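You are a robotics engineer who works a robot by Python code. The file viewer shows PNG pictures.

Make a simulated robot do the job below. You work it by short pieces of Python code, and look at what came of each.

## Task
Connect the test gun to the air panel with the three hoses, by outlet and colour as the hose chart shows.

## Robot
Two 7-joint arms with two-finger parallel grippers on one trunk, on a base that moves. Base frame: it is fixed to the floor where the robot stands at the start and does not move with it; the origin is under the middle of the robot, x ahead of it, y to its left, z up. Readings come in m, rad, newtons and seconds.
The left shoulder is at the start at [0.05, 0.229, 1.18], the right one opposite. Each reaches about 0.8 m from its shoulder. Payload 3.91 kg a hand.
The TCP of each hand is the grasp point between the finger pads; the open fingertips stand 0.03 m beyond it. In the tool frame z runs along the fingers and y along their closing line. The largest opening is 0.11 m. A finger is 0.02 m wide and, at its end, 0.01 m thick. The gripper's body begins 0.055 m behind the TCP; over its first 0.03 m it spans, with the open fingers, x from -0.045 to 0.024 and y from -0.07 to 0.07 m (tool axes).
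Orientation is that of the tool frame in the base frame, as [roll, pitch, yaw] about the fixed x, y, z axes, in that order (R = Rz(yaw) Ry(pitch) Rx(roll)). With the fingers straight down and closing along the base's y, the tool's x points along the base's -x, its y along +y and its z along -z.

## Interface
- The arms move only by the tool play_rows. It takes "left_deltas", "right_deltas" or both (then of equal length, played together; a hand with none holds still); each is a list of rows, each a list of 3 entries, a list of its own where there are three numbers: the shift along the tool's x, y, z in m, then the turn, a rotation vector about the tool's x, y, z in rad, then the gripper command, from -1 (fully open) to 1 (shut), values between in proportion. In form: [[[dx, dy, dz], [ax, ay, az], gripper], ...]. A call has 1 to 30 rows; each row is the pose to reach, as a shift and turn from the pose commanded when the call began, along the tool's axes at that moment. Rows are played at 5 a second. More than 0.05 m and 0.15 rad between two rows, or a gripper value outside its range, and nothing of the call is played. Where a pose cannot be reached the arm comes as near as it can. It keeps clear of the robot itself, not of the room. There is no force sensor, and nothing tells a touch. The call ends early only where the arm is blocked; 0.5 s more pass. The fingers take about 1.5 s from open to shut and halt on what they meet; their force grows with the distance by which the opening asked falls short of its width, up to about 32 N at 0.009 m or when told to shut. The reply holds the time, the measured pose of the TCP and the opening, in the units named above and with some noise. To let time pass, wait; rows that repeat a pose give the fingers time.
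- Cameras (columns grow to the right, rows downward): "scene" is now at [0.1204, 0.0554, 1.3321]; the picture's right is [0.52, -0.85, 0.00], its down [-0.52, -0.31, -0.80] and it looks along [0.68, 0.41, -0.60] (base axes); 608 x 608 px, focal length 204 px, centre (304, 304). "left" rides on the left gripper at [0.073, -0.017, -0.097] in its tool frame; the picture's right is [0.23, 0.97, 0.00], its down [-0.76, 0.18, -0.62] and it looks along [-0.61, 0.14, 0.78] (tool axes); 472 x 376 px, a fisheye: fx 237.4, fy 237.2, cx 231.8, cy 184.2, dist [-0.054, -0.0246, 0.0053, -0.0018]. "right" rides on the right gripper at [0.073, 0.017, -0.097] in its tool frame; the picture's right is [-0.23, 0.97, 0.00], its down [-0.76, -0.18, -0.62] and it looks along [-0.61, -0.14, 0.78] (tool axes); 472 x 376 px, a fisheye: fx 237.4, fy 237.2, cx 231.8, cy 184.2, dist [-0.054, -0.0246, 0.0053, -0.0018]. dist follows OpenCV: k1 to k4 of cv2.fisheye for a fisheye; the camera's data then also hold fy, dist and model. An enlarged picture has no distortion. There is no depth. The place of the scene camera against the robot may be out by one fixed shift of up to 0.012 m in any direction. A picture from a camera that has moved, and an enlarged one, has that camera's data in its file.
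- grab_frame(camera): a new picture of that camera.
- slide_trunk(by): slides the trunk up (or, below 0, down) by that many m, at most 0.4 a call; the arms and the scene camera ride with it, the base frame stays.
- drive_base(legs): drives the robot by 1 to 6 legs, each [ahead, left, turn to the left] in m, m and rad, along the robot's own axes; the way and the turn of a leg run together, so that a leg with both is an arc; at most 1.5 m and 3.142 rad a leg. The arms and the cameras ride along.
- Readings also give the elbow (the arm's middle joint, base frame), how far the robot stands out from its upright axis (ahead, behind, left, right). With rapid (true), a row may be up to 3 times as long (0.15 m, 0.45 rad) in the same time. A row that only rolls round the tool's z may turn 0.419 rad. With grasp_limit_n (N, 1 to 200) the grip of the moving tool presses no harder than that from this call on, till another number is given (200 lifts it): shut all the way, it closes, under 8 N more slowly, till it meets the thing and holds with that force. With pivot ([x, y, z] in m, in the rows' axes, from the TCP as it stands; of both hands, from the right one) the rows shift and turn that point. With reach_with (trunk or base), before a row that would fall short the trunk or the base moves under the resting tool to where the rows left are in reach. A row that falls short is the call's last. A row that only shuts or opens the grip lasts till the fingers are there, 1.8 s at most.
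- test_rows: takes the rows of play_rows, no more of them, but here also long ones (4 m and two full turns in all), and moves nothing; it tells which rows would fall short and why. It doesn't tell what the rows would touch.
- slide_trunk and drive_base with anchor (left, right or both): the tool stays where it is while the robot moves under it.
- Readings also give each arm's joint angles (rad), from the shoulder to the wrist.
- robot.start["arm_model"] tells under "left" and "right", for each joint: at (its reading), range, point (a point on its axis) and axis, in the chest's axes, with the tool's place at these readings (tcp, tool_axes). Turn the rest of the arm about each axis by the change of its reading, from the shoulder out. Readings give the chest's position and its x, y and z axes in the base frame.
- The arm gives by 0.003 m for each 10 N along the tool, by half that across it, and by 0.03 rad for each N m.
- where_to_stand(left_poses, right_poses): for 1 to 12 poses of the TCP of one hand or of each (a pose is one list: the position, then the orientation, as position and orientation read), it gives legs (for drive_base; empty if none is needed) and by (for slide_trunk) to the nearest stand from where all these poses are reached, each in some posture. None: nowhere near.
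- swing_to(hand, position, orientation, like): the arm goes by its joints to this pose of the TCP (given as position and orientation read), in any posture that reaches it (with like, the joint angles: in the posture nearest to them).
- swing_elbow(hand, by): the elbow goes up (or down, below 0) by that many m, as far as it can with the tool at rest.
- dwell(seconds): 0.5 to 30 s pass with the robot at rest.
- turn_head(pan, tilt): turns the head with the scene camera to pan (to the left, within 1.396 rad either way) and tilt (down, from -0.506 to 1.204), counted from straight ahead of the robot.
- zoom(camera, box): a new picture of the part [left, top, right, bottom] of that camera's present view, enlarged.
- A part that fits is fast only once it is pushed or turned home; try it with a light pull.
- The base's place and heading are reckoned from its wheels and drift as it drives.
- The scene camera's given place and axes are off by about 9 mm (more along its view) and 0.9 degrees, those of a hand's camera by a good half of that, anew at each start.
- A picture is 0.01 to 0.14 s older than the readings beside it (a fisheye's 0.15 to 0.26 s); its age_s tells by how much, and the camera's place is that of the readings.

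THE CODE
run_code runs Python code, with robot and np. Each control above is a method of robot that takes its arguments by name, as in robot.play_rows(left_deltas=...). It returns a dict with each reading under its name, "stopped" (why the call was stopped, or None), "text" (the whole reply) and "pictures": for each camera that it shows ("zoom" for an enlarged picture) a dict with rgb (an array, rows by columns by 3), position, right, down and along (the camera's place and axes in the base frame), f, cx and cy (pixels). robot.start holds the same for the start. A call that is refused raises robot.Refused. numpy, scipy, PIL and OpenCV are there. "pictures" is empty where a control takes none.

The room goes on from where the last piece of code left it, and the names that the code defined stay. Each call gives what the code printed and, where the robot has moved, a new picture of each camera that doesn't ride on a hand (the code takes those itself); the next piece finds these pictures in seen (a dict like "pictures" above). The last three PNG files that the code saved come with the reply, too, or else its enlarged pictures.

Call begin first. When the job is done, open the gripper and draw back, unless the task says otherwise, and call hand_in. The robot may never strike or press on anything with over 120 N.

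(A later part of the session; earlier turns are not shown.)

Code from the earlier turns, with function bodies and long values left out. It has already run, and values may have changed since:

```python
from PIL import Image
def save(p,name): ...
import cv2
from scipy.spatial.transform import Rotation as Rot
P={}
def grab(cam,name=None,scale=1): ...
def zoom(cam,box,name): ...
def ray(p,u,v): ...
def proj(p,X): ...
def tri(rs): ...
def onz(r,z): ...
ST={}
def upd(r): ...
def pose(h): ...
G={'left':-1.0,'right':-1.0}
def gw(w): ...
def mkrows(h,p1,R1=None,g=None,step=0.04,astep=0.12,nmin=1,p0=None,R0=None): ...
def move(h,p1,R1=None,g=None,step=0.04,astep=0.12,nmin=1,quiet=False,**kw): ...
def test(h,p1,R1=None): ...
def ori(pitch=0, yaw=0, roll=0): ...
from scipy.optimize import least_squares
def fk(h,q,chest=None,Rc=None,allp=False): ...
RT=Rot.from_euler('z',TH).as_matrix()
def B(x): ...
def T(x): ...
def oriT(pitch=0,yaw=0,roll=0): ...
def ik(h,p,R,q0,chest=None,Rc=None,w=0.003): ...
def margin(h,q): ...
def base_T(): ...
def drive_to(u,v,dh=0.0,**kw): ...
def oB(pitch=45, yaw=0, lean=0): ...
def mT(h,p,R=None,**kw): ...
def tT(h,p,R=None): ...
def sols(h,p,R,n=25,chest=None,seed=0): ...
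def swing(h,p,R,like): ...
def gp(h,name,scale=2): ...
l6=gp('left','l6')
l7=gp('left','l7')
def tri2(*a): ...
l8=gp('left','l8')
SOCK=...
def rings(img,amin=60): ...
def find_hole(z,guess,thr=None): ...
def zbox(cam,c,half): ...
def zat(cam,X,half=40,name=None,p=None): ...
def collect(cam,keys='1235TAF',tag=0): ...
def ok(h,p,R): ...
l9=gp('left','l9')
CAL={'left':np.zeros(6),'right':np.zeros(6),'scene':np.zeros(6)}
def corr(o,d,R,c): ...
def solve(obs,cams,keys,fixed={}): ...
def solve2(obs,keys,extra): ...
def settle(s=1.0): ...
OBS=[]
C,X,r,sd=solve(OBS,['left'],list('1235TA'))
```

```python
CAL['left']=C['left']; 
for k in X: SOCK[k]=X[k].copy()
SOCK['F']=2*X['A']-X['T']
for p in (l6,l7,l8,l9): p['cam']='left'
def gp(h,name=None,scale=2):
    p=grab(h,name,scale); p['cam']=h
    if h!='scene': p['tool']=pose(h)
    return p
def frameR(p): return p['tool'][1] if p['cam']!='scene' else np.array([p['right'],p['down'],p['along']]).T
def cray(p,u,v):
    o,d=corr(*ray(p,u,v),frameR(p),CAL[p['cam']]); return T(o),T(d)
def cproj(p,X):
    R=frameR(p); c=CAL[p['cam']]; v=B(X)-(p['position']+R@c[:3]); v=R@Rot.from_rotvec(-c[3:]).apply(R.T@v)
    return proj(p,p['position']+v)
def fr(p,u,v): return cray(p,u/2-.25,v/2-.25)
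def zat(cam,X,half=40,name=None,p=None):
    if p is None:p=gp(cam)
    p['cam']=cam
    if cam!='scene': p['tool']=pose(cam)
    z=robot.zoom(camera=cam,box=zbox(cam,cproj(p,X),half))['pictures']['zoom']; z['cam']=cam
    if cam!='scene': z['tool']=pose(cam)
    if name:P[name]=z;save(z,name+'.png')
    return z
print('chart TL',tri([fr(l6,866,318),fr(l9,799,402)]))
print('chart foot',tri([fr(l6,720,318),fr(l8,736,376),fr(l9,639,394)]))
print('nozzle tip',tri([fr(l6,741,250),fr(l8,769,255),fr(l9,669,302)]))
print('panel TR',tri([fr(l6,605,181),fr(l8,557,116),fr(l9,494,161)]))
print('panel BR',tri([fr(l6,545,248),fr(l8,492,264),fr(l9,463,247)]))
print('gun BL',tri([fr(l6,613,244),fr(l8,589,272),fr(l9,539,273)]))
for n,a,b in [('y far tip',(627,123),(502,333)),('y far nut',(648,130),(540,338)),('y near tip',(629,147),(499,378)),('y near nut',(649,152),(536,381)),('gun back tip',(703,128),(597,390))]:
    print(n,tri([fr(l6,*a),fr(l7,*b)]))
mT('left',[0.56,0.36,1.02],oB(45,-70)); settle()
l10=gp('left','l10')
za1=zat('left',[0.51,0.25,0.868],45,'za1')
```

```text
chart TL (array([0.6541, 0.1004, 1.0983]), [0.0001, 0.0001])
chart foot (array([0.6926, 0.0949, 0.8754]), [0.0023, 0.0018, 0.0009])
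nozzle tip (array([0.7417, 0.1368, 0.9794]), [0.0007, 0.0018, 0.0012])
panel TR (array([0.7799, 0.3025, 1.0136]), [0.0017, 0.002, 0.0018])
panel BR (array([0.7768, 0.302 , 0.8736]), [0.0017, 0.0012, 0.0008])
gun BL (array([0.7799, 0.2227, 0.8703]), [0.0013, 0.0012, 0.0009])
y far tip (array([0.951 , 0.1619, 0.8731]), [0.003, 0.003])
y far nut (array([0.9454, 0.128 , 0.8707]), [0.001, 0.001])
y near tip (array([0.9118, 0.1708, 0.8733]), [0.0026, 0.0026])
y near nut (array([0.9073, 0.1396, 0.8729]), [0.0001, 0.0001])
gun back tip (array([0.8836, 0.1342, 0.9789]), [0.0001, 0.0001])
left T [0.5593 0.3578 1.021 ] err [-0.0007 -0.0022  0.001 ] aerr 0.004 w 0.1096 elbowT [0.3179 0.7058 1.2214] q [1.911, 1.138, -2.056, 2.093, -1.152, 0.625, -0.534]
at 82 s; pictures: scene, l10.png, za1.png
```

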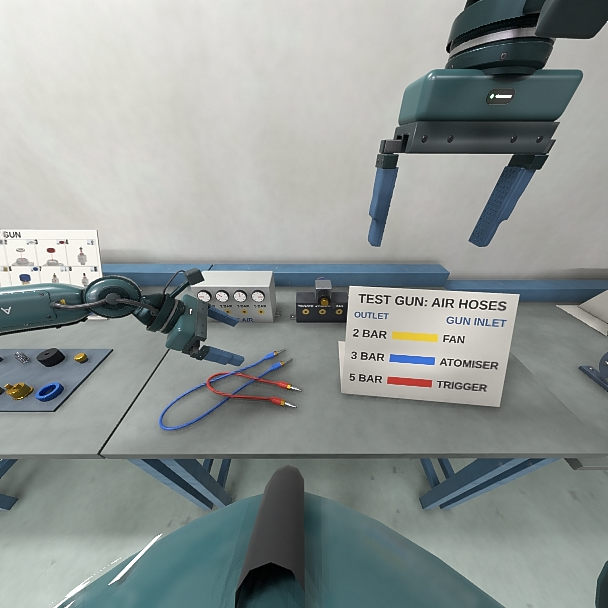

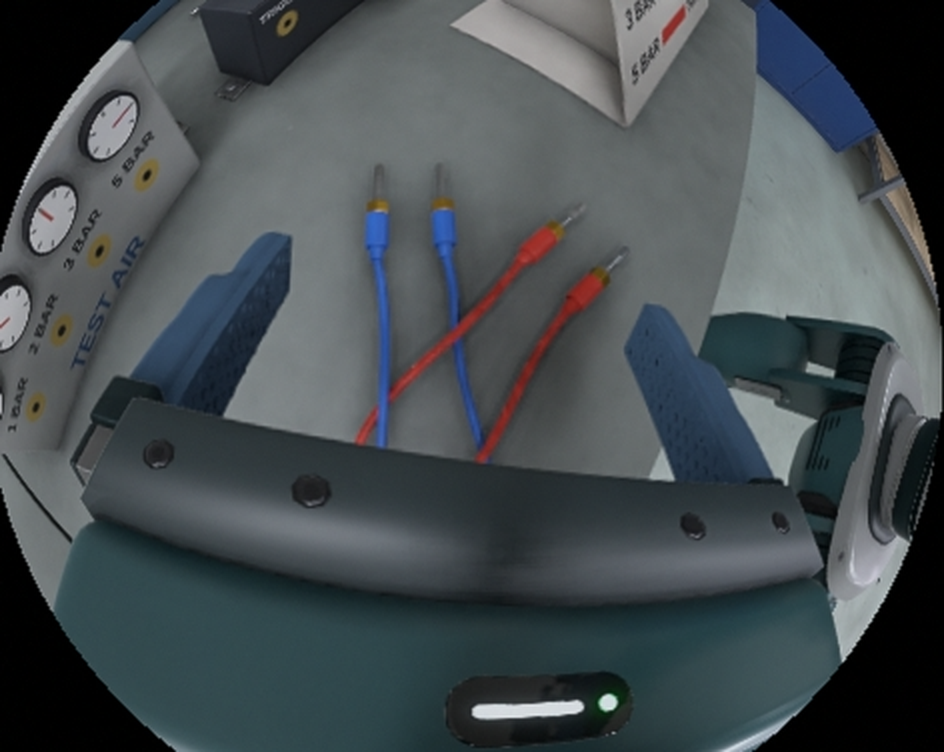

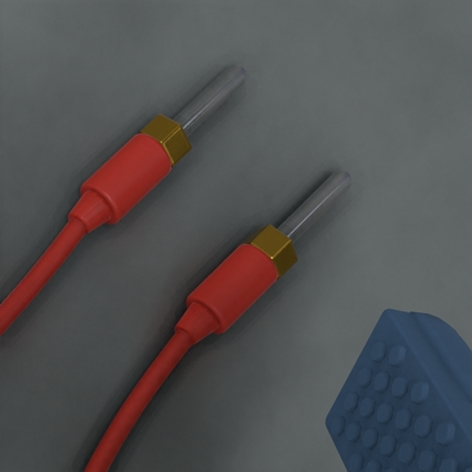

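```python
zb1=zat('left',[0.62,0.27,0.875],45,'zb1')
mT('left',[0.52,0.30,0.98],oB(42,-100)); settle()
l11=gp('left')
za2=zat('left',[0.51,0.26,0.875],50,'za2')
zb2=zat('left',[0.62,0.275,0.875],50,'zb2')
```

```text
left T [0.5187 0.3007 0.9795] err [-0.0013  0.0007 -0.0005] aerr 0.006 w 0.1096 elbowT [0.3832 0.665  1.2079] q [1.752, 0.913, -1.986, 1.986, -0.923, 0.785, -1.056]
at 85 s; pictures: scene, zb1.png, za2.png, zb2.png
```

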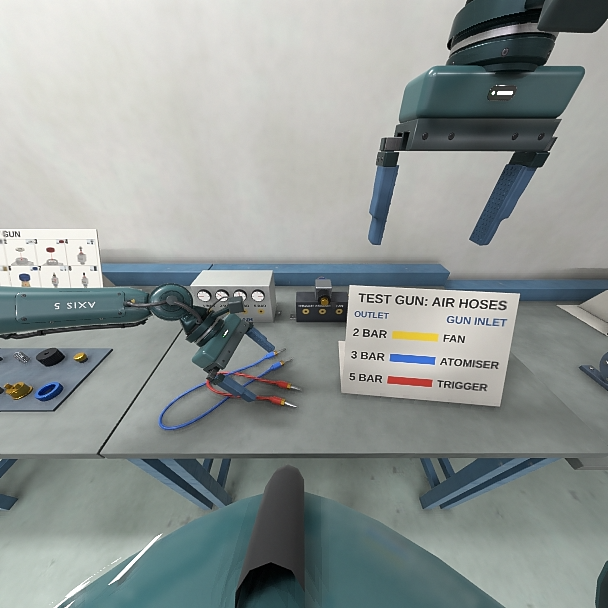

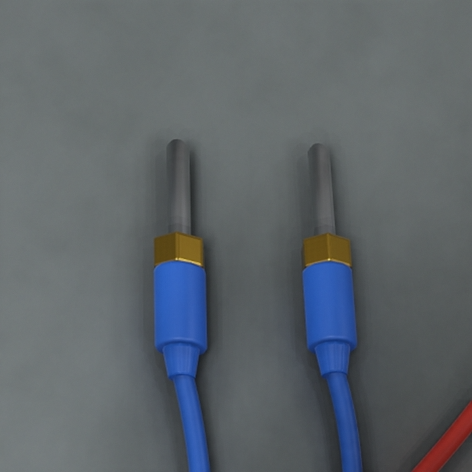

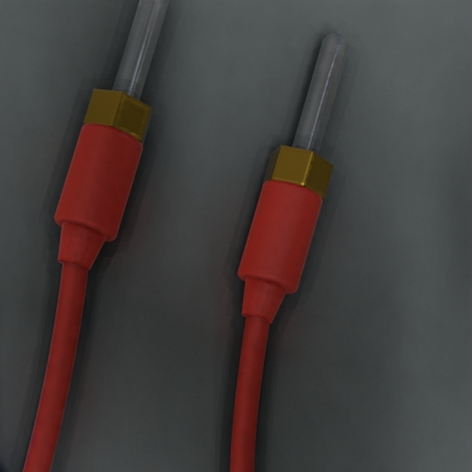

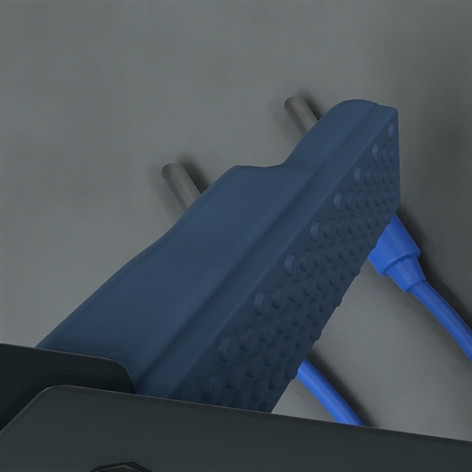

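```python
pts={}
for n,a,b in [('tip',(339,182),(333,44)),('nutf',(283,238),(306,160)),('sleeve rear',(208,310),(270,277)),('boot',(185,335),(258,317)),('o nutf',(177,127),(121,100)),('o rear',(101,200),(87,222))]:
    pts[n],e=tri([cray(za1,*a),cray(za2,*b)]); print(n,pts[n],e)
for n,a,b in [('b1',(178,149),(172,174)),('b2',(319,153),(296,106))]:
    pts[n],e=tri([cray(zb1,*a),cray(zb2,*b)]); print(n,pts[n],e)
zp=0.8745
def oz(p,u,v,z=None): return onz(cray(p,u,v),zp if z is None else z)
print('sleeve dia',np.linalg.norm(oz(zb1,154,300)-oz(zb1,207,300)),'pin',np.linalg.norm(oz(zb1,167,190)-oz(zb1,191,190)),'hose',np.linalg.norm(oz(zb1,183,440)-oz(zb1,204,437)))
for v in (138,238,265,350,376): print(v,oz(zb1,180,v))
for ob in OBS[:6]: print(max(ob['e'][1])/ob['f']*np.linalg.norm(B(SOCK[ob['k']])-ob['o']),max(ob['eo'][1])/ob['f']*np.linalg.norm(B(SOCK[ob['k']])-ob['o']))
s6=gp('scene')
zs1=zat('scene',[0.55,0.33,0.95],70,'zs1',p=s6)
```

```text
tip [0.4869 0.2109 0.8684] [0.0002, 0.0002]
nutf [0.4971 0.2419 0.8817] [0.001, 0.001]
sleeve rear [0.5035 0.2648 0.8699] [0.0008, 0.0008]
boot [0.5059 0.2736 0.8684] [0.0006, 0.0006]
o nutf [0.5359 0.2287 0.8785] [0.0009, 0.0009]
o rear [0.5435 0.2523 0.8674] [0.0008, 0.0008]
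b1 [0.6548 0.2493 0.868 ] [0.0008, 0.0008]
b2 [0.6217 0.2272 0.866 ] [0.0009, 0.0009]
sleeve dia 0.013935435966403599 pin 0.006386918148275535 hose 0.005543085291503753
138 [0.6545 0.2488 0.8745]
238 [0.6405 0.2735 0.8745]
265 [0.6368 0.2801 0.8745]
350 [0.6252 0.3006 0.8745]
376 [0.6216 0.3068 0.8745]
0.013516122950519318 0.030905815566390164
0.012033646869045343 0.0276028767031646
0.01073115834690726 0.025012572824605058
0.010057373963104778 0.023455652830482725
0.009917774002328001 0.024524877213186885
0.010439753072278271 0.02589661429094618
at 85 s; pictures: zs1.png
```

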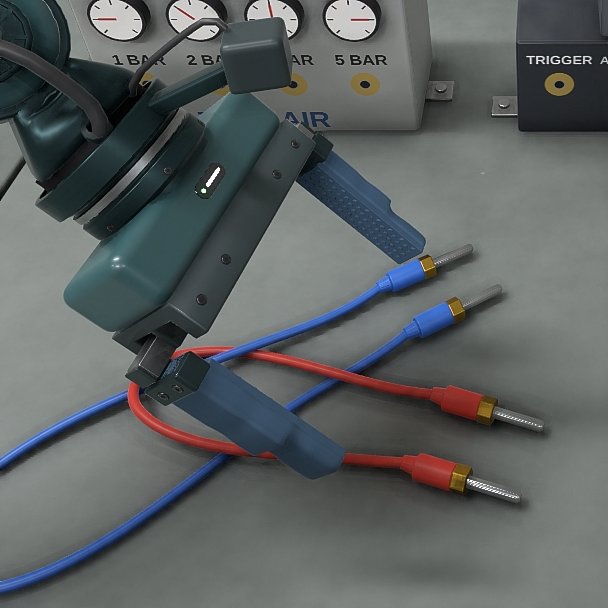

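```python
def toolray(p,u,v):
    o,d=cray(p,u,v); t,R=p['tool']; return R.T@(B(o)-t),R.T@B(d)
for uv in [(397,108),(399,205)]:
    o,d=toolray(zb2,*uv); print('pad corner',o+d*(-0.0548-o[1])/d[1])
for uv in [(386,309),(325,420)]:
    o,d=toolray(za1,*uv); print('pad corner',o+d*(0.0548-o[1])/d[1])
mT('left',[0.56,0.62,1.15],oB(45,-50)); settle()
for i,(pan,tilt) in enumerate([(0.0,0.65),(0.6,0.3),(-0.5,1.0),(0.5,1.05),(-0.5,0.25),(0.15,0.7)]):
    upd(robot.turn_head(pan=pan,tilt=tilt)); settle(0.7); collect('scene',tag=100+i)
sob=[o for o in OBS if o['cam']=='scene']
C2,X2,r,sd=solve(sob,['scene'],['F'],fixed={k:SOCK[k] for k in '1235TA'})
print(C2['scene'],sd,X2['F'],np.sqrt((r**2).sum(1).mean()))
for ob,e in zip(sob,r): print(ob['tag'],ob['k'],e.round(2),end=' | ')
```

```text
pad corner [ 0.0129 -0.0548  0.0269]
pad corner [-0.0059 -0.0548  0.0264]
pad corner [0.0115 0.0548 0.0279]
pad corner [-0.0074  0.0548  0.0281]
left T [0.5615 0.6171 1.1543] err [ 0.0015 -0.0029  0.0043] aerr 0.012 w 0.1096 elbowT [0.1923 0.7417 1.1846] q [2.049, 1.58, -1.691, 1.717, -1.021, 1.325, -0.693]
got ['1', '2', '3', '5', 'T', 'A', 'F']
got ['1', '2', '3', '5', 'T', 'A', 'F']
got ['1', '2', '3', '5', 'T', 'A', 'F']
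got ['1', '2', '3', '5', 'T', 'A', 'F']
got ['1', '2', '3', '5', 'T', 'A']
got ['1', '2', '3', '5', 'T', 'A', 'F']
[ 0.0072  0.002  -0.0066  0.0072 -0.0005 -0.0032] [0.0003 0.0003 0.0001 0.0004 0.0004 0.0001 0.0019 0.0005 0.0015] [0.7815 0.0788 0.9098] 0.974706158403287
100 1 [-0.8   0.76 -0.31] | 100 2 [-0.44  0.37 -0.2 ] | 100 3 [-0.2   0.44  0.08] | 100 5 [-0.06  0.02  0.05] | 100 T [ 0.29 -0.75  0.49] | 100 A [ 0.24 -1.05  0.57] | 100 F [-0.01  0.08  0.09] | 101 1 [-0.66  0.84 -0.5 ] | 101 2 [-0.32  0.48 -0.32] | 101 3 [-0.06  0.39 -0.09] | 101 5 [ 0.05 -0.03 -0.05] | 101 T [ 0.41 -1.    0.58] | 101 A [ 0.36 -1.32  0.75] | 101 F [ 0.22 -0.12  0.29] | 102 1 [-0.55  0.8   0.08] | 102 2 [-0.25  0.43  0.11] | 102 3 [-0.07  0.55  0.35] | 102 5 [0.12 0.19 0.36] | 102 T [ 0.46 -0.62  0.68] | 102 A [ 0.44 -0.88  0.74] | 102 F [0.15 0.23 0.21] | 103 1 [-1.1   0.86 -0.97] | 103 2 [-0.74  0.42 -0.83] | 103 3 [-0.46  0.37 -0.52] | 103 5 [-0.37 -0.06 -0.56] | 103 T [-0.04 -1.14  0.06] | 103 A [-0.13 -1.49  0.18] | 103 F [-0.35 -0.27 -0.4 ] | 104 1 [-0.05  0.16  0.24] | 104 2 [ 0.3  -0.21  0.36] | 104 3 [ 0.42 -0.12  0.55] | 104 5 [ 0.51 -0.43  0.54] | 104 T [ 0.86 -1.25  0.98] | 104 A [ 0.8  -1.56  1.07] | 105 1 [-0.99  0.8  -0.55] | 105 2 [-0.67  0.5  -0.42] | 105 3 [-0.45  0.54 -0.19] | 105 5 [-0.26  0.11 -0.15] | 105 T [ 0.13 -0.83  0.34] | 105 A [ 0.06 -1.1   0.41] | 105 F [-0.14  0.11 -0.08] |
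at 101 s; pictures: scene, 326_zoom.png, 327_zoom.png, 328_zoom.png
```

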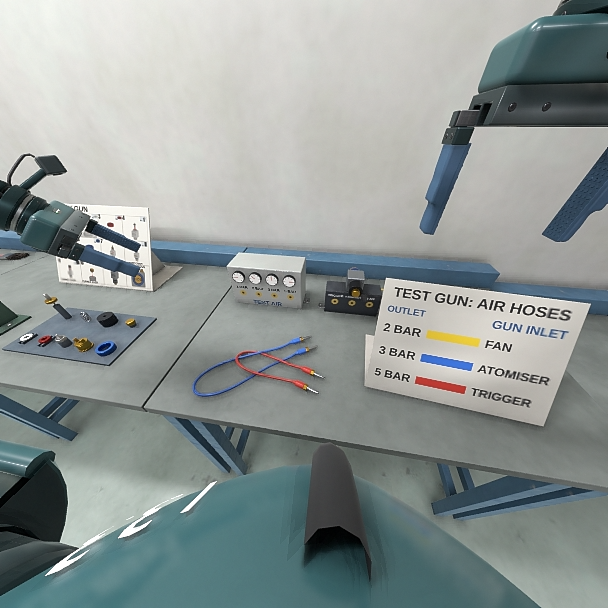

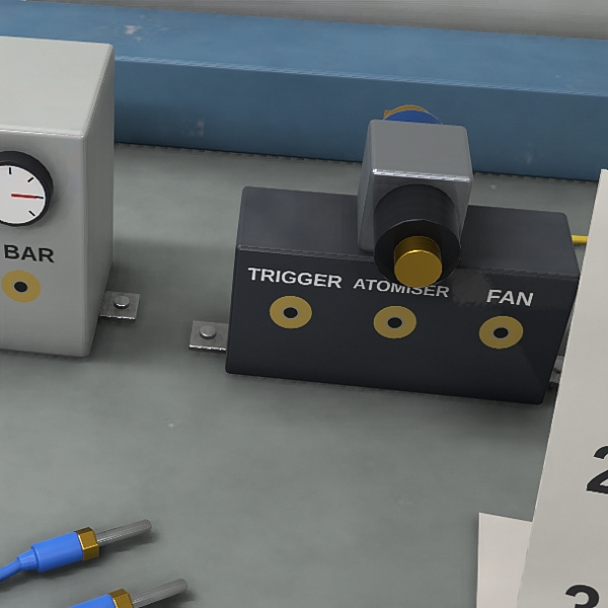

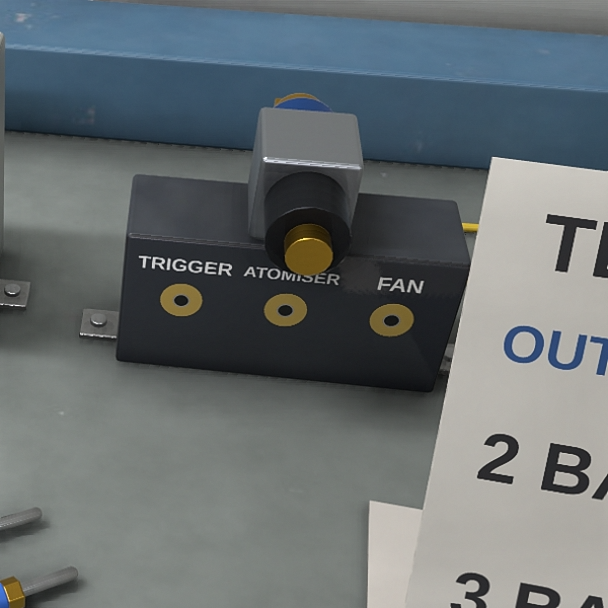

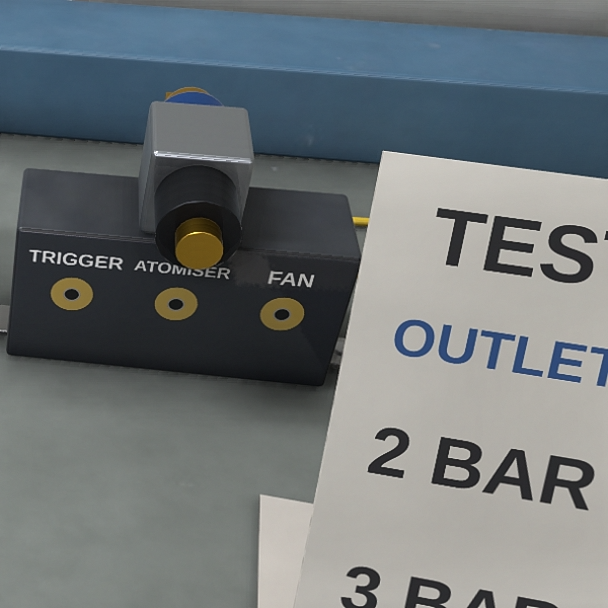

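```python
C,X,r,sd=solve(OBS,['left','scene'],list('1235TAF'))
print(C,np.sqrt((r**2).sum(1).mean()))
for k in X: print(k,X[k])
CAL.update(C); SOCK.update(X)
for n,a,b,c in [('red near tip',(339,182),(333,44),(517,497)),('b1',(178,149),(172,174),(468,249)),('b2',(319,153),(296,106),(497,290))]:
    A,Bb=(za1,za2) if n[0]=='r' else (zb1,zb2)
    print(n,tri([cray(A,*a),cray(Bb,*b),cray(zs1,*c)]))
print('red near nut/sleeve border',tri([cray(za1,263,259),cray(za2,296,192),cray(zs1,452,475)]))
s7=gp('scene')
zs2=zat('scene',T(pose('left')[0]-0.09*pose('left')[1][:,2]),75,'zs2',p=s7)
zs3=zat('scene',[0.6,0.1,0.96],90,'zs3',p=s7)
```

```text
{'left': array([-0.0042, -0.0016,  0.0032, -0.0074,  0.0021,  0.0154]), 'right': array([0., 0., 0., 0., 0., 0.]), 'scene': array([ 0.0065,  0.0023, -0.0061,  0.0068, -0.0006, -0.0033])} 0.6274076628937297
1 [0.7783 0.5011 0.9101]
2 [0.7793 0.4464 0.9095]
3 [0.779  0.3914 0.9099]
5 [0.7791 0.3364 0.9102]
T [0.7792 0.1893 0.911 ]
A [0.7795 0.1345 0.9109]
F [0.7811 0.0796 0.9094]
red near tip (array([0.4878, 0.2124, 0.8696]), [0.0003, 0.0004, 0.0003])
b1 (array([0.6543, 0.2504, 0.8692]), [0.0007, 0.0007, 0.0004])
b2 (array([0.6211, 0.2292, 0.8686]), [0.0009, 0.001, 0.0005])
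red near nut/sleeve border (array([0.498 , 0.2468, 0.8731]), [0.0007, 0.0006, 0.0001])
at 101 s; pictures: zs2.png, zs3.png
```

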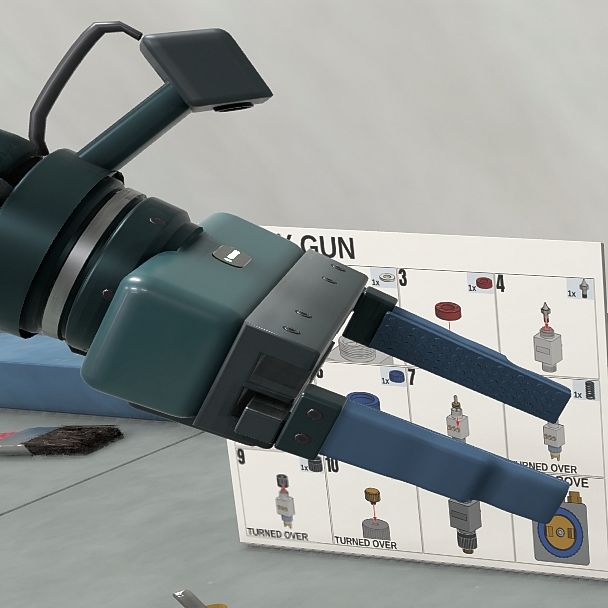

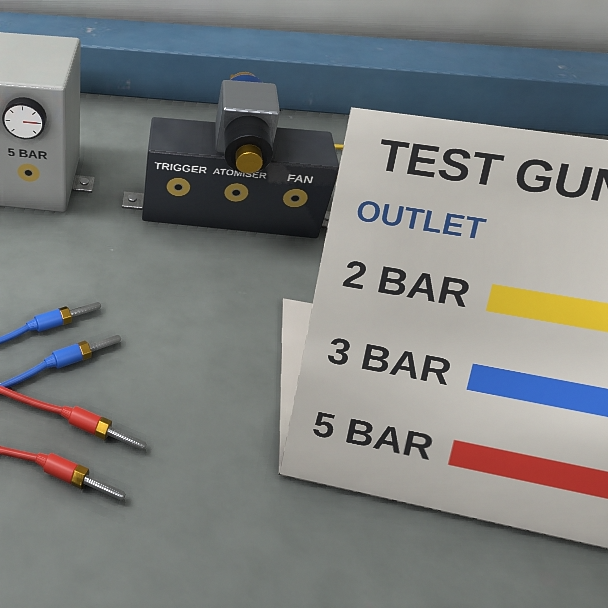

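```python
def onu(r,u): o,d=r; return o+d*(u-o[0])/d[0]
print('gun bottom',onu(cray(zs3,143,220),0.7795),onu(cray(zs3,319,236),0.7795),'gun top',onu(cray(zs3,148,150),0.7795),'panel bottom',onu(cray(zs3,65,210),0.7795),'panel top',onu(cray(zs3,66,85),0.7795))
print('chart TL',tri([fr(l6,866,318),fr(l9,799,402),cray(zs3,351,108)]))
print('chart BL',tri([fr(l10,626,126),cray(zs3,280,475)]))
print('chart foot',tri([fr(l10,450,25),cray(zs3,283,299),fr(l8,736,376)]))
print('nozzle',tri([fr(l8,769,255),fr(l9,669,302),cray(zs3,249,159)]))
print('chart TR',onz(cray(s7,590,303),1.098),'BR',onz(cray(s7,543,425),0.863))
def boxedges(lo,hi):
    c=[np.array([x,y,z]) for x in(lo[0],hi[0]) for y in (lo[1],hi[1]) for z in (lo[2],hi[2])]
    return [(c[i],c[j]) for i in range(8) for j in range(i) if bin(i^j).count('1')==1]
def overlay(p,h,boxes,name,tool=None):
    im=np.ascontiguousarray(np.asarray(p['rgb']).astype(np.uint8)); t,R=tool or pose(h)
    for lo,hi in boxes:
        for a,b in boxedges(lo,hi):
            A=cproj(p,T(t+R@a));Bq=cproj(p,T(t+R@b)); cv2.line(im,tuple(int(round(x)) for x in A),tuple(int(round(x)) for x in Bq),(255,0,0),1,cv2.LINE_AA)
    Image.fromarray(im).resize((912,912),Image.LANCZOS).save(name)
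GB=[([-0.02,-0.055,-0.078],[0.024,0.055,-0.055]),([-0.03,-0.05,-0.118],[0.03,0.05,-0.078]),([-0.04,-0.04,-0.16],[0.04,0.04,-0.118]),([0.065,-0.035,-0.125],[0.10,0.0,-0.09]),([-0.01,0.055,-0.055],[0.01,0.07,0.03])]
overlay(zs2,'left',GB,'ov.png')
overlay(zs1,'left',GB,'ov2.png',l11['tool'])
```

```text
gun bottom [0.7795 0.2201 0.8638] [0.7795 0.0481 0.8668] gun top [0.7795 0.2211 0.9508] panel bottom [0.7795 0.2999 0.8663] panel top [0.7795 0.298  1.0129]
chart TL (array([0.6552, 0.0914, 1.0898]), [0.0021, 0.0019, 0.0018])
chart BL (array([0.5242, 0.1026, 0.8647]), [0.0011, 0.0011])
chart foot (array([0.6939, 0.0879, 0.8638]), [0.0003, 0.0007, 0.0009])
nozzle (array([0.7421, 0.1355, 0.9771]), [0.0016, 0.0017, 0.0011])
chart TR [ 0.6101 -0.2495  1.098 ] BR [ 0.4957 -0.2574  0.863 ]
at 101 s; pictures: ov.png, ov2.png
```

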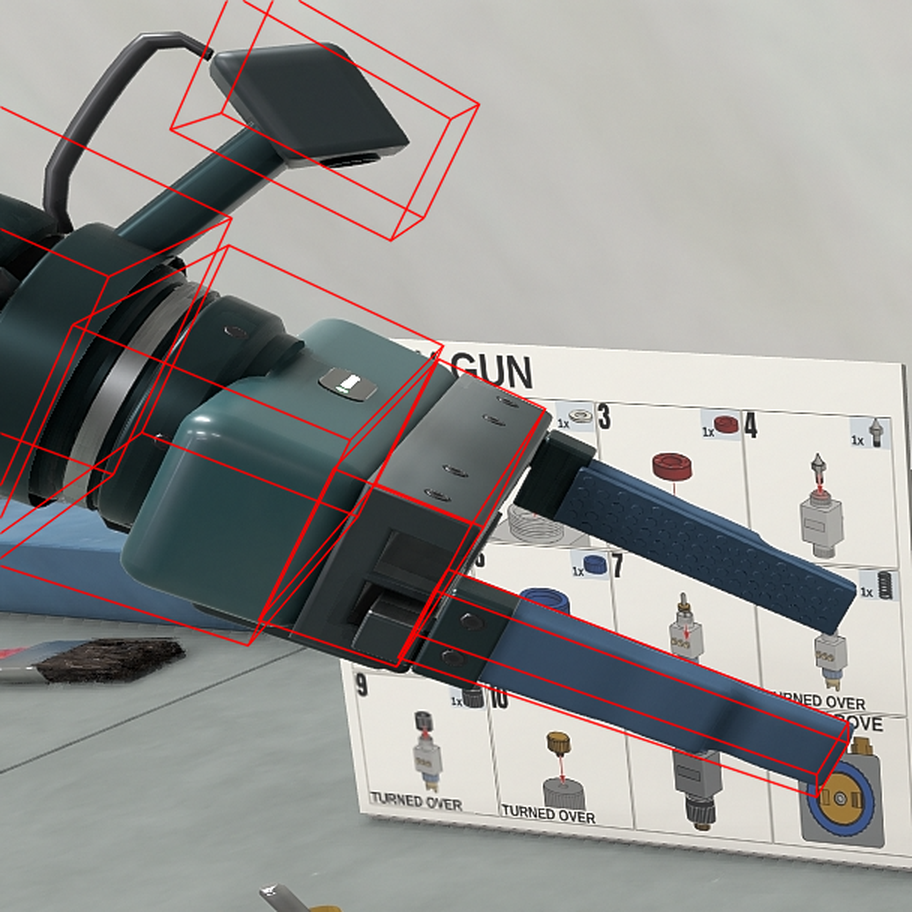

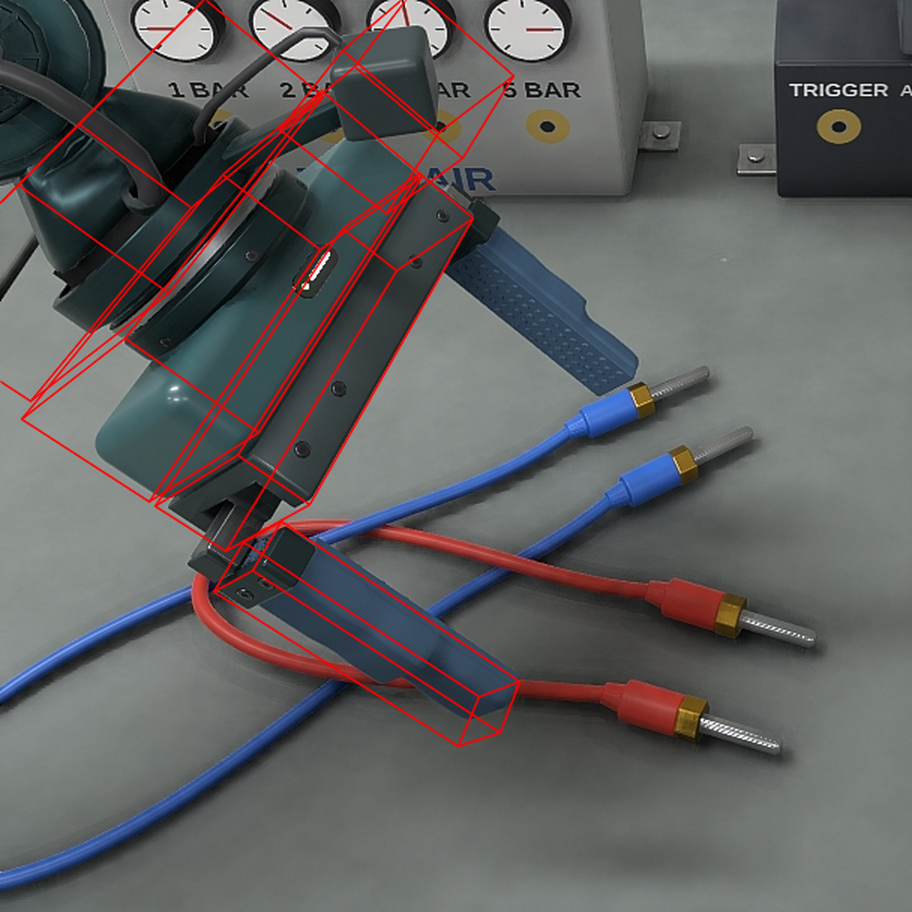

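```python
ZT=0.8625
def sbox(P_,lo,hi):
    c=(np.array(lo)+hi)/2;e=(np.array(hi)-lo)/2; q=np.abs(P_-c)-e
    return np.linalg.norm(np.maximum(q,0),axis=1)+np.minimum(q.max(1),0)
def scylu(P_,v,z,r,u0,u1):
    q=np.c_[np.hypot(P_[:,1]-v,P_[:,2]-z)-r,np.abs(P_[:,0]-(u0+u1)/2)-(u1-u0)/2]
    return np.linalg.norm(np.maximum(q,0),axis=1)+np.minimum(q.max(1),0)
cBL=np.array([0.5242,0.1026,0.864]);cTL=np.array([0.6552,0.093,1.092]);cBR=np.array([0.4957,-0.2574,0.864])
ex=(cBR-cBL)/np.linalg.norm(cBR-cBL); ey=cTL-cBL; ey-=ex*(ey@ex); LY=np.linalg.norm(ey); ey/=LY; ez=np.cross(ex,ey)
CR=np.array([ex,ey,ez])
OFF=np.zeros(3)  # shift of the mapped things after base moves
def obst(P_):
    P_=P_-OFF
    d={}
    d['table']=np.where(P_[:,0]>0.39,P_[:,2]-ZT,1)
    L=(P_-cBL)@CR.T; d['chart']=sbox(L,[0,0,-0.004],[0.362,LY,0.004])
    d['chartback']=sbox(P_,[0.60,-0.23,0.86],[0.69,0.055,1.0])
    d['nozzle']=np.minimum.reduce([scylu(P_,0.1345,0.977,0.011,0.742,0.76),scylu(P_,0.1345,0.977,0.021,0.752,0.79),sbox(P_,[0.778,0.108,0.95],[0.84,0.161,1.004]),scylu(P_,0.1345,0.977,0.022,0.83,0.886)])
    d['gun']=sbox(P_,[0.7795,0.048,0.86],[0.85,0.221,0.951])
    d['panel']=np.minimum(sbox(P_,[0.7795,0.298,0.86],[0.885,0.54,1.013]),sbox(P_,[0.765,0.315,0.955],[0.79,0.523,1.0]))
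    d['rail']=np.minimum(sbox(P_,[1.0,-1,0.86],[1.2,1,0.93]),1.08-P_[:,0])
    return d
def boxpts(lo,hi,s=0.006):
    g=[np.linspace(a,b,max(2,int(np.ceil((b-a)/s))+1)) for a,b in zip(lo,hi)]
    M=np.array(np.meshgrid(*g)).reshape(3,-1).T
    return M[((np.abs(M-lo)<1e-9)|(np.abs(M-hi)<1e-9)).any(1)]
def cylpts(r,z0,z1):
    a=np.linspace(0,2*np.pi,36,endpoint=False); return np.array([[r*np.cos(t),r*np.sin(t),z] for t in a for z in np.arange(z0,z1+1e-6,0.006)])
def handpts(h,w=0.024):
    sg=-1 if h=='left' else 1
    parts={'body':np.vstack([boxpts([-0.022,-0.056,-0.078],[0.024,0.056,-0.055]),boxpts([-0.045,-0.051,-0.118],[0.03,0.051,-0.076]),cylpts(0.042,-0.165,-0.118)]),
           'cam':boxpts([0.062,sg*0.017-0.018,-0.128],[0.102,sg*0.017+0.018,-0.088]),
           'fing':np.vstack([boxpts([-0.01,s*w/2 if s>0 else -w/2-0.015,-0.055],[0.01,w/2+0.015 if s>0 else -w/2,0.008]) for s in(1,-1)]+[boxpts([-0.01,s*w/2 if s>0 else -w/2-0.01,0.008],[0.01,w/2+0.01 if s>0 else -w/2,0.03]) for s in(1,-1)])}
    rng=np.random.default_rng(0); n=rng.normal(size=(400,3)); n/=np.linalg.norm(n,axis=1)[:,None]
    parts['wrist']=n*0.06+[0,0,-0.19]
    return parts
HP={}
def clear(h,p,R,w=0.024,skip=()):
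    if (h,w) not in HP: HP[h,w]=handpts(h,w)
    RTt=RT.T@R; out=[]
    for n,pt in HP[h,w].items():
        for k,d in obst(np.array(p)+pt@RTt.T).items():
            if (n,k) not in skip: out.append((round(float(d.min()),4),n,k))
    out.sort(); return out
def grip_in_tool(pitch,depth=0.0055,back=0.0):
    # plug-axis point above the finger's lowest corner (tool x=-0.01,z=0.03)
    a=np.radians(pitch); up=np.array([np.sin(a),0,-np.cos(a)]); fw=np.array([np.cos(a),0,np.sin(a)])
    c=np.array([-0.01,0,0.03])+up*depth
    mid=depth*(1/np.tan(a)-np.tan(a))/2
    return c+fw*(mid+back),fw
SK=(('fing','gun'),('fing','panel'))
for key in 'FA':
    print(key)
    for pitch in (25,30,35,40,45,50,55):
        row=[]
        for lean in (0,15,25,35,45,55):
            R=oB(pitch,0,lean); g,fw=grip_in_tool(pitch); best=(9,)
            for du in (-0.04,-0.02,0):
                p=SOCK[key]+[du-0.021,0,0]-RT.T@R@g; best=min(best,clear('left',p,R,skip=SK)[0])
            row.append('%5.0f %-4s%-6s'%(best[0]*1000,best[1][:4],best[2][:6]))
        print(pitch,'|'.join(row))
```

```text
F
25   -21 bodychartb|  -12 bodychartb|   -8 bodynozzle|   -8 bodynozzle|   -8 bodynozzle|   -8 bodynozzle
30   -26 bodychartb|  -13 bodychartb|   -4 bodychart |   -2 bodynozzle|   -2 bodynozzle|   -2 bodynozzle
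35   -30 bodychartb|  -15 bodychartb|   -4 bodychart |   -3 bodychart |    5 bodynozzle|    5 bodynozzle
40   -31 bodychartb|  -16 bodychartb|   -4 bodychartb|   -4 bodychart |    1 bodychart |   11 bodynozzle
45   -31 bodychartb|  -18 bodychartb|   -7 bodychartb|   -4 bodychart |   -2 bodychart |    6 bodychart 
50   -31 bodychartb|  -19 bodychartb|   -9 bodychartb|   -4 bodychart |   -4 bodychart |   -2 bodychart 
55   -31 bodychartb|  -21 bodychartb|  -12 bodychartb|   -4 bodychart |   -4 bodychart |   -3 bodychart 
A
25    -2 wrischart |   -4 fingnozzle|   -5 fingnozzle|   -2 fingnozzle|   -1 fingnozzle|   -8 cam panel 
30    -4 bodychart |   -0 fingnozzle|   -2 fingnozzle|   -1 fingnozzle|    0 fingnozzle|    0 cam panel 
35    -4 bodychart |    2 fingnozzle|    2 fingnozzle|    2 fingnozzle|    2 fingnozzle|    6 fingnozzle
40    -4 wrischart |    6 fingnozzle|    3 fingnozzle|    3 fingnozzle|    3 fingnozzle|    7 fingnozzle
45    -4 bodychart |    6 bodychart |    7 fingnozzle|    5 fingnozzle|    5 fingnozzle|    7 fingnozzle
50    -4 bodychart |    2 bodychart |    9 fingnozzle|    7 fingnozzle|    6 fingnozzle|    8 fingnozzle
55    -4 bodychart |   -0 bodychart |    9 bodychart |    9 fingnozzle|    8 fingnozzle|    9 fingnozzle
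at 101 s; pictures: none, as the robot has not moved
```

```python
ZA=0.870
def plug_from(p,tip,rear,z=ZA):
    a=onz(cray(p,*tip),z); b=onz(cray(p,*rear),z); d=(a-b); L=np.linalg.norm(d); d/=L
    yaw=np.degrees(np.arctan2(d[1],d[0])); S=b+d*0.011
    print('tip',a,'rear',b,'len %.4f'%L,'yaw %.1f'%yaw,'S',S); return S,yaw
def grasp_pose(S,yaw,pitch=45,corner=0.8637):
    R=oB(pitch,yaw,0); g,fw=grip_in_tool(pitch,ZA-corner); return np.array([S[0],S[1],ZA])-RT.T@R@g,R
def grip(h,g,n=1,**kw):
    G[h]=g; r=upd(robot.play_rows(**{h+'_deltas':[[[0,0,0],[0,0,0],float(g)]]*n},**kw)); print(h,'width',ST[h+'_gripper_width']); return r
def fine(h,p,R,tol=0.0004,n=3,**kw):
    for i in range(n):
        pp,RR=pose(h)
        if np.linalg.norm(T(pp)-p)<tol and np.linalg.norm(Rot.from_matrix(RR.T@R).as_rotvec())<0.005: break
        mT(h,p,R,quiet=True,nmin=2,**kw); settle(0.5)
    pp,RR=pose(h); print(h,'fine err',(T(pp)-p)*1000,'aerr %.4f'%np.linalg.norm(Rot.from_matrix(RR.T@R).as_rotvec()),'q',ST[h+'_joint angles'],'elb',T(ST[h+'_elbow']))
S,yaw=plug_from(zb1,(178,142),(181,345))
pg,Rg=grasp_pose(S,yaw)
print(pg,clear('left',pg,Rg,0.03)[:4])
upd(robot.turn_head(pan=0.15,tilt=0.8))
if ok('left',pg+[0,0,0.10],Rg):
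    mT('left',pg+[0,0,0.10],Rg,g=gw(0.03))
    mT('left',pg+[0,0,0.035],Rg); settle(); fine('left',pg+[0,0,0.035],Rg)
    zg=zat('left',S,60,'zg'); zs=zat('scene',S+[0,0,0.02],55,'zs')
```

```text
tip [0.6557 0.2486 0.87  ] rear [0.6266 0.2984 0.87  ] len 0.0577 yaw -59.7 S [0.6322 0.2889 0.87  ]
[0.625  0.3011 0.892 ] [(0.0012, 'fing', 'table'), (0.0514, 'body', 'table'), (0.1029, 'body', 'panel'), (0.104, 'wrist', 'table')]
left T [0.6247 0.3038 0.9907] err [-0.0003  0.0028 -0.0013] aerr 0.005 w 0.0308 elbowT [0.3959 0.6526 1.2276] q [1.81, 0.843, -2.063, 1.923, -1.511, 0.438, -0.023]
left T [0.6238 0.2996 0.9243] err [-0.0012 -0.0014 -0.0027] aerr 0.003 w 0.0308 elbowT [0.4077 0.6396 1.1978] q [1.714, 0.785, -2.142, 1.864, -1.637, 0.307, 0.04]
left fine err [-0.7848 -0.614  -0.0843] aerr 0.0030 q [1.716, 0.791, -2.138, 1.861, -1.613, 0.312, 0.012] elb [0.4072 0.6421 1.1996]
at 110 s; pictures: scene, zg.png, zs.png
```

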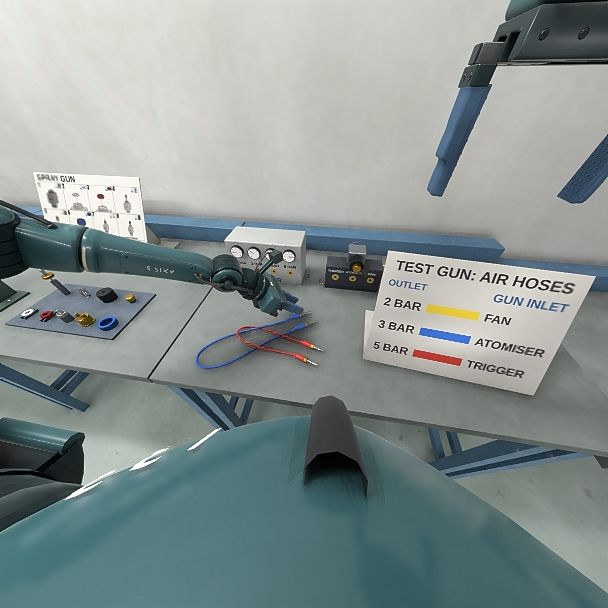

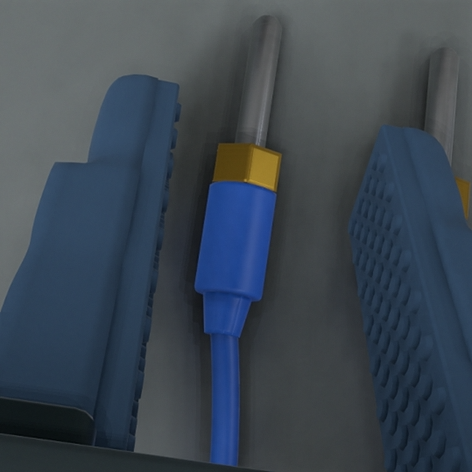

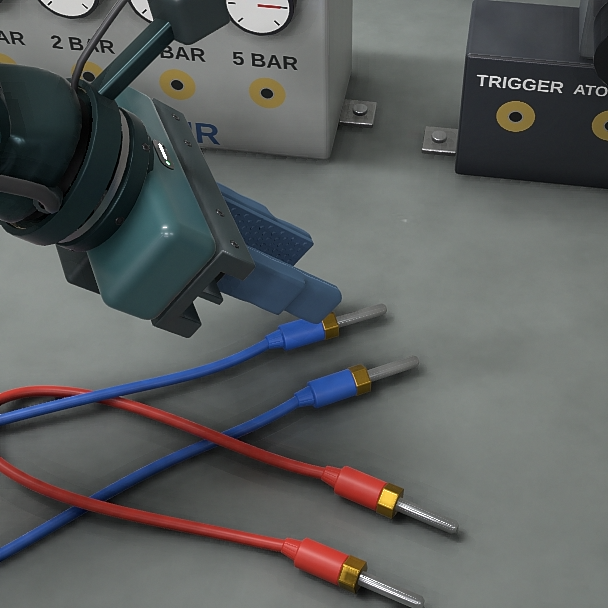

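```python
S,yaw=plug_from(zg,(269,16),(228,293))
print(tri([cray(zg,267,29),cray(zs,381,310)]))
pg,Rg=grasp_pose(S,yaw)
mT('left',pg+[0,0,0.008],Rg,step=0.01,quiet=True); settle(0.5); fine('left',pg+[0,0,0.008],Rg,n=1)
mT('left',pg,Rg,step=0.003,quiet=True); settle(0.5); fine('left',pg,Rg,n=1)
zs=zat('scene',S+[0,0,0.005],30,'zs'); zg=zat('left',S,60,'zg')
```

```text
tip [0.657  0.2477 0.87  ] rear [0.6271 0.2984 0.87  ] len 0.0588 yaw -59.5 S [0.6327 0.2889 0.87  ]
(array([0.6553, 0.2501, 0.8687]), [0.0005, 0.0005])
left fine err [-0.1908 -0.2731 -1.8843] aerr 0.0081 q [1.616, 0.778, -2.112, 1.829, -1.778, 0.284, 0.119] elb [0.4114 0.6377 1.1787]
left fine err [ 1.2573 -0.1215  0.5157] aerr 0.0040 q [1.609, 0.764, -2.126, 1.806, -1.745, 0.265, 0.082] elb [0.4142 0.6322 1.1784]
at 116 s; pictures: scene, zs.png, zg.png
```

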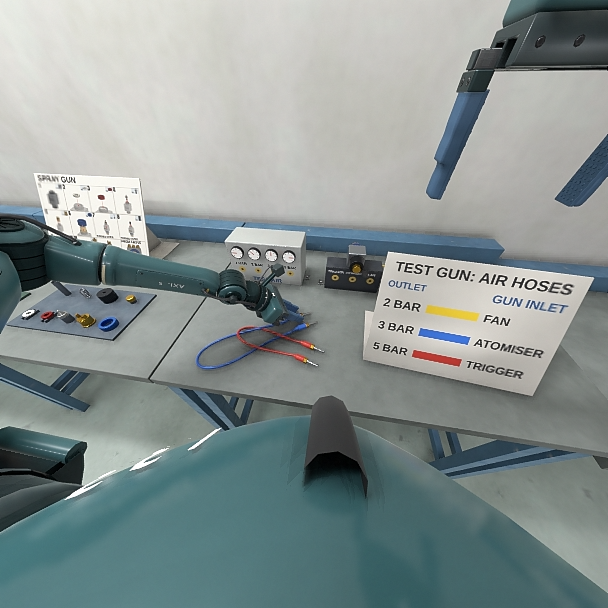

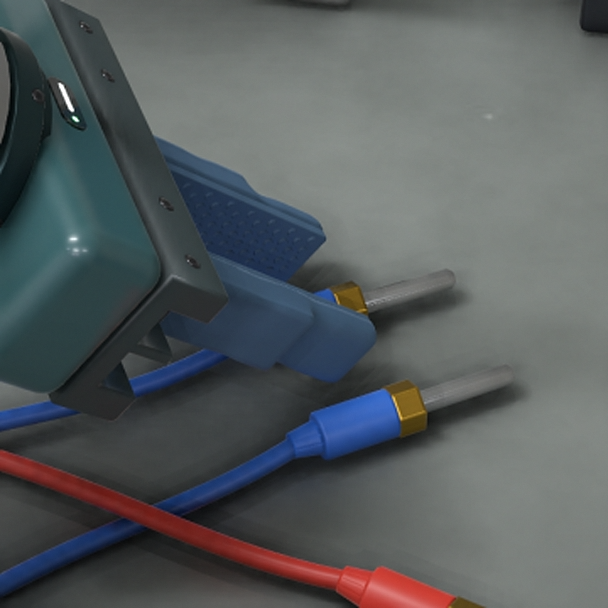

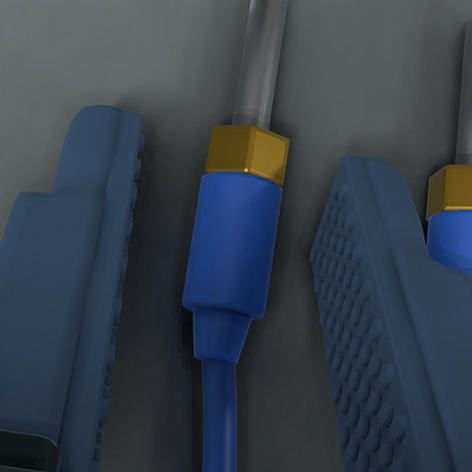

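```python
def rel(h,d,n=2,g=None,rv=None,**kw):
    # shift of the commanded pose by d (bench axes); rv: turn in bench axes
    p,R=pose(h)
    if g is not None:G[h]=g
    dl=R.T@B(d); w=np.zeros(3) if rv is None else R.T@B(rv)
    rows=[[list(map(float,dl*i/n)),list(map(float,w*i/n)),float(G[h])] for i in range(1,n+1)]
    return upd(robot.play_rows(**{h+'_deltas':rows},**kw))
a=T(pose('left')[0]); rel('left',[0,0,-0.0015]); settle(0.5); print((T(pose('left')[0])-a)*1000)
grip('left',1.0); settle(0.5); print((T(pose('left')[0])-a)*1000,ST['left_gripper_width'])
zg=zat('left',S+[0.006,-0.01,0],70,'zg0')
rel('left',[0,0,0.04],6); settle(); print(ST['left_gripper_width'])
zg=zat('left',S+[0.006,-0.01,0.04],70,'zg'); zs=zat('scene',S+[0,0,0.04],40,'zs')
```

```text
[ 0.0692  0.394  -1.8   ]
left width 0.0127
[ 0.0692  0.394  -1.7   ] 0.0127
0.0126
at 124 s; pictures: scene, zg0.png, zg.png, zs.png
```

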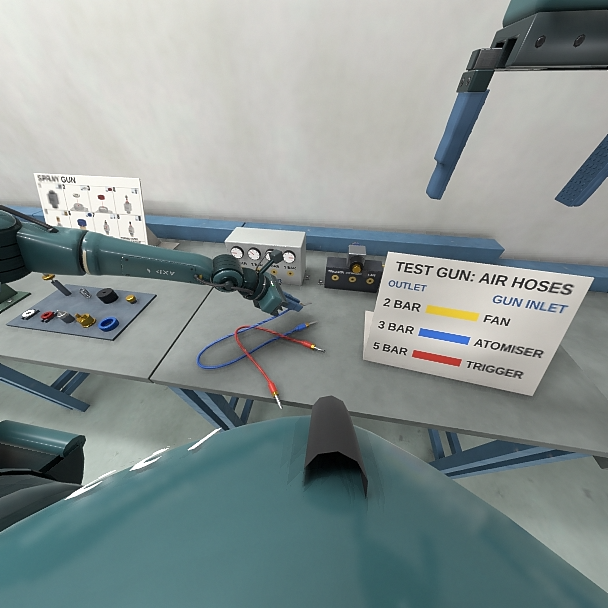

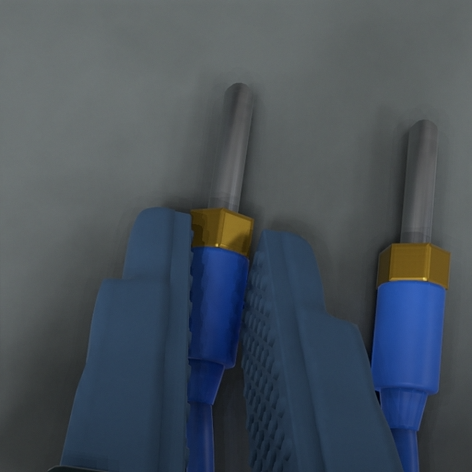

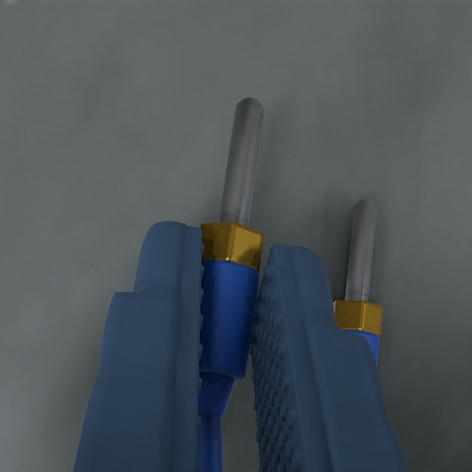

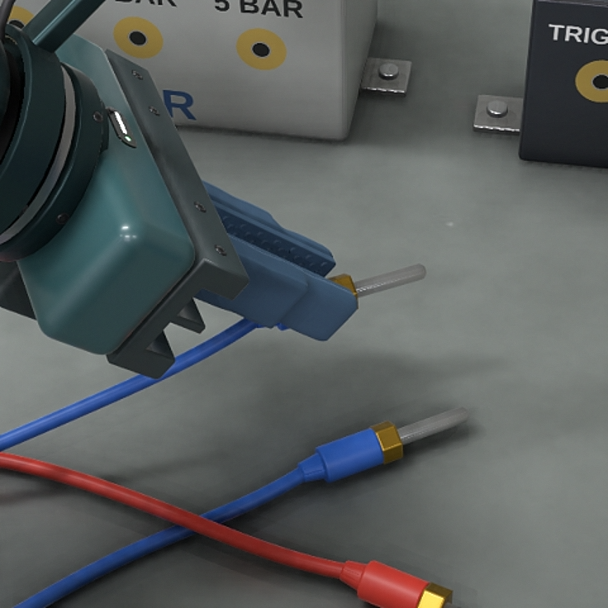

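```python
s=gp('scene'); zo=zoom('scene',[185,280,345,440],'zo'); zo['cam']='scene'
print(onz(cray(s,281,408),ZA),onz(cray(s,271,386),ZA),onz(cray(s,240,396),ZT))
```

```text
[0.3828 0.2766 0.87  ] [0.4237 0.309  0.87  ] [0.3951 0.3713 0.8625]
at 126 s; pictures: zo.png
```

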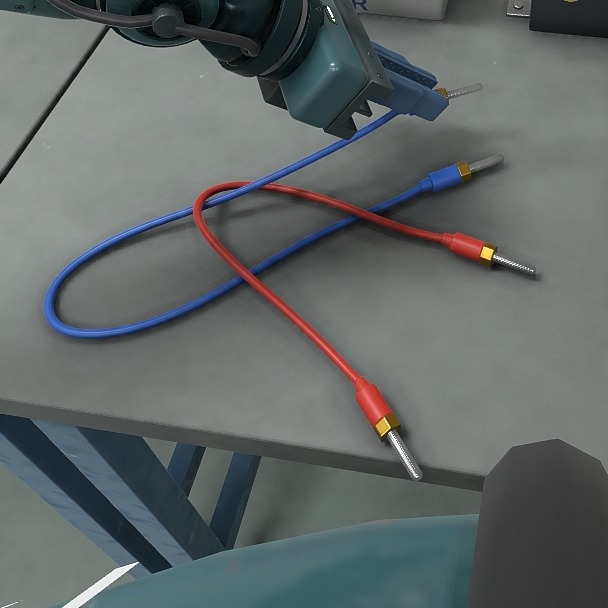

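```python
settle(2)
zo=zoom('scene',[185,280,345,440],'zo'); zo['cam']='scene'
t,R=pose('left')
def toT(X,tool=None):
    t,R=tool or pose('left'); return R.T@(B(X)-t)
tipc,e=tri([cray(zg,249,112),cray(zs,419,272)]); print(tipc,e,toT(tipc))
nb,e=tri([cray(zg,235,226),cray(zs,358,290)]); print(nb,e,toT(nb),(tipc-nb)/np.linalg.norm(tipc-nb))
```

```text
[0.6563 0.2511 0.9088] [0.0001, 0.0001] [ 0.0258 -0.0001  0.0554]
[0.6431 0.2723 0.909 ] [0.0004, 0.0003] [0.0083 0.0004 0.0377] [ 0.5288 -0.8487 -0.0085]
at 128 s; pictures: scene, zo.png
```

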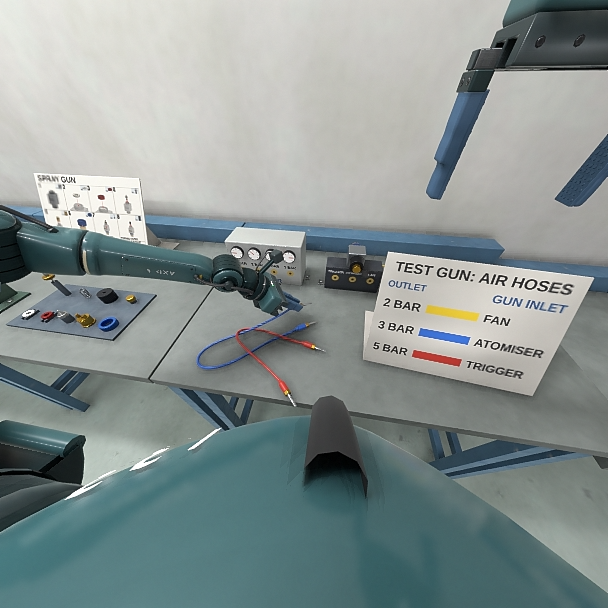

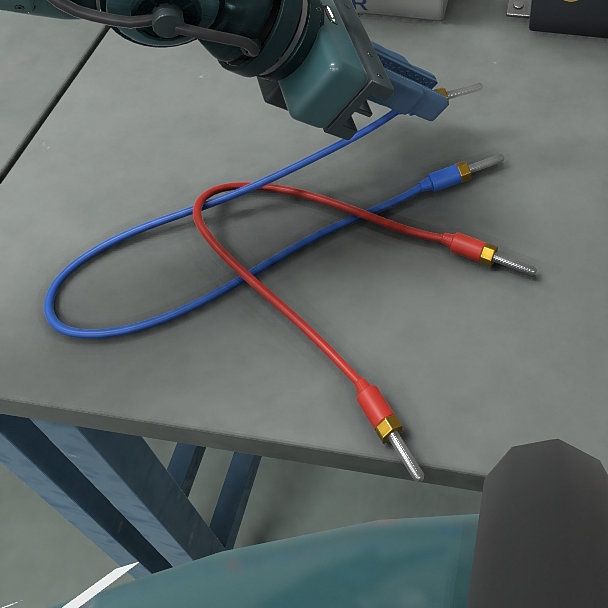

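```python
PL={'tip':np.array([0.0258,0.0,0.0554]),'dir':np.array([0.705,0,0.709])}
UF=0.7795
def plug_pose(X,lean=0,yaw=0):
    a=np.degrees(np.arctan2(PL['dir'][2],PL['dir'][0])); R=oB(a,yaw,lean)
    return np.array(X)-RT.T@R@PL['tip'],R
def tip_now(h='left'):
    t,R=pose(h); return T(t+R@PL['tip']),T(R@PL['dir'])
for k in SOCK: SOCK[k][0]=UF
p1,R1=plug_pose([0.70,0.32,0.91],0,-30); p2,R2=plug_pose(SOCK['3']+[-0.018,0,0])
if ok('left',p2,R2):
    mT('left',p1,R1,step=0.01,astep=0.05); mT('left',p2,R2,step=0.01,astep=0.05); settle(); print(tip_now())
    zg=zat('left',SOCK['3']+[-0.025,0,0],60,'zg'); zs=zat('scene',SOCK['3']+[-0.02,0,0],40,'zs')
```

```text
left T [0.6484 0.3516 0.9315] err [-0.0019  0.0028  0.0007] aerr 0.003 w 0.0126 elbowT [0.3847 0.6642 1.1583] q [1.504, 0.904, -1.871, 1.967, -2.412, 0.672, 0.97]
left T [0.7053 0.3893 0.9312] err [ 0.0013 -0.0021  0.0005] aerr 0.004 w 0.0126 elbowT [0.4138 0.6309 1.1442] q [1.447, 0.771, -1.768, 1.805, -2.532, 1.038, 1.395]
(array([0.7624, 0.3897, 0.9103]), array([ 0.9998,  0.0054, -0.0022]))
at 135 s; pictures: scene, zg.png, zs.png
```

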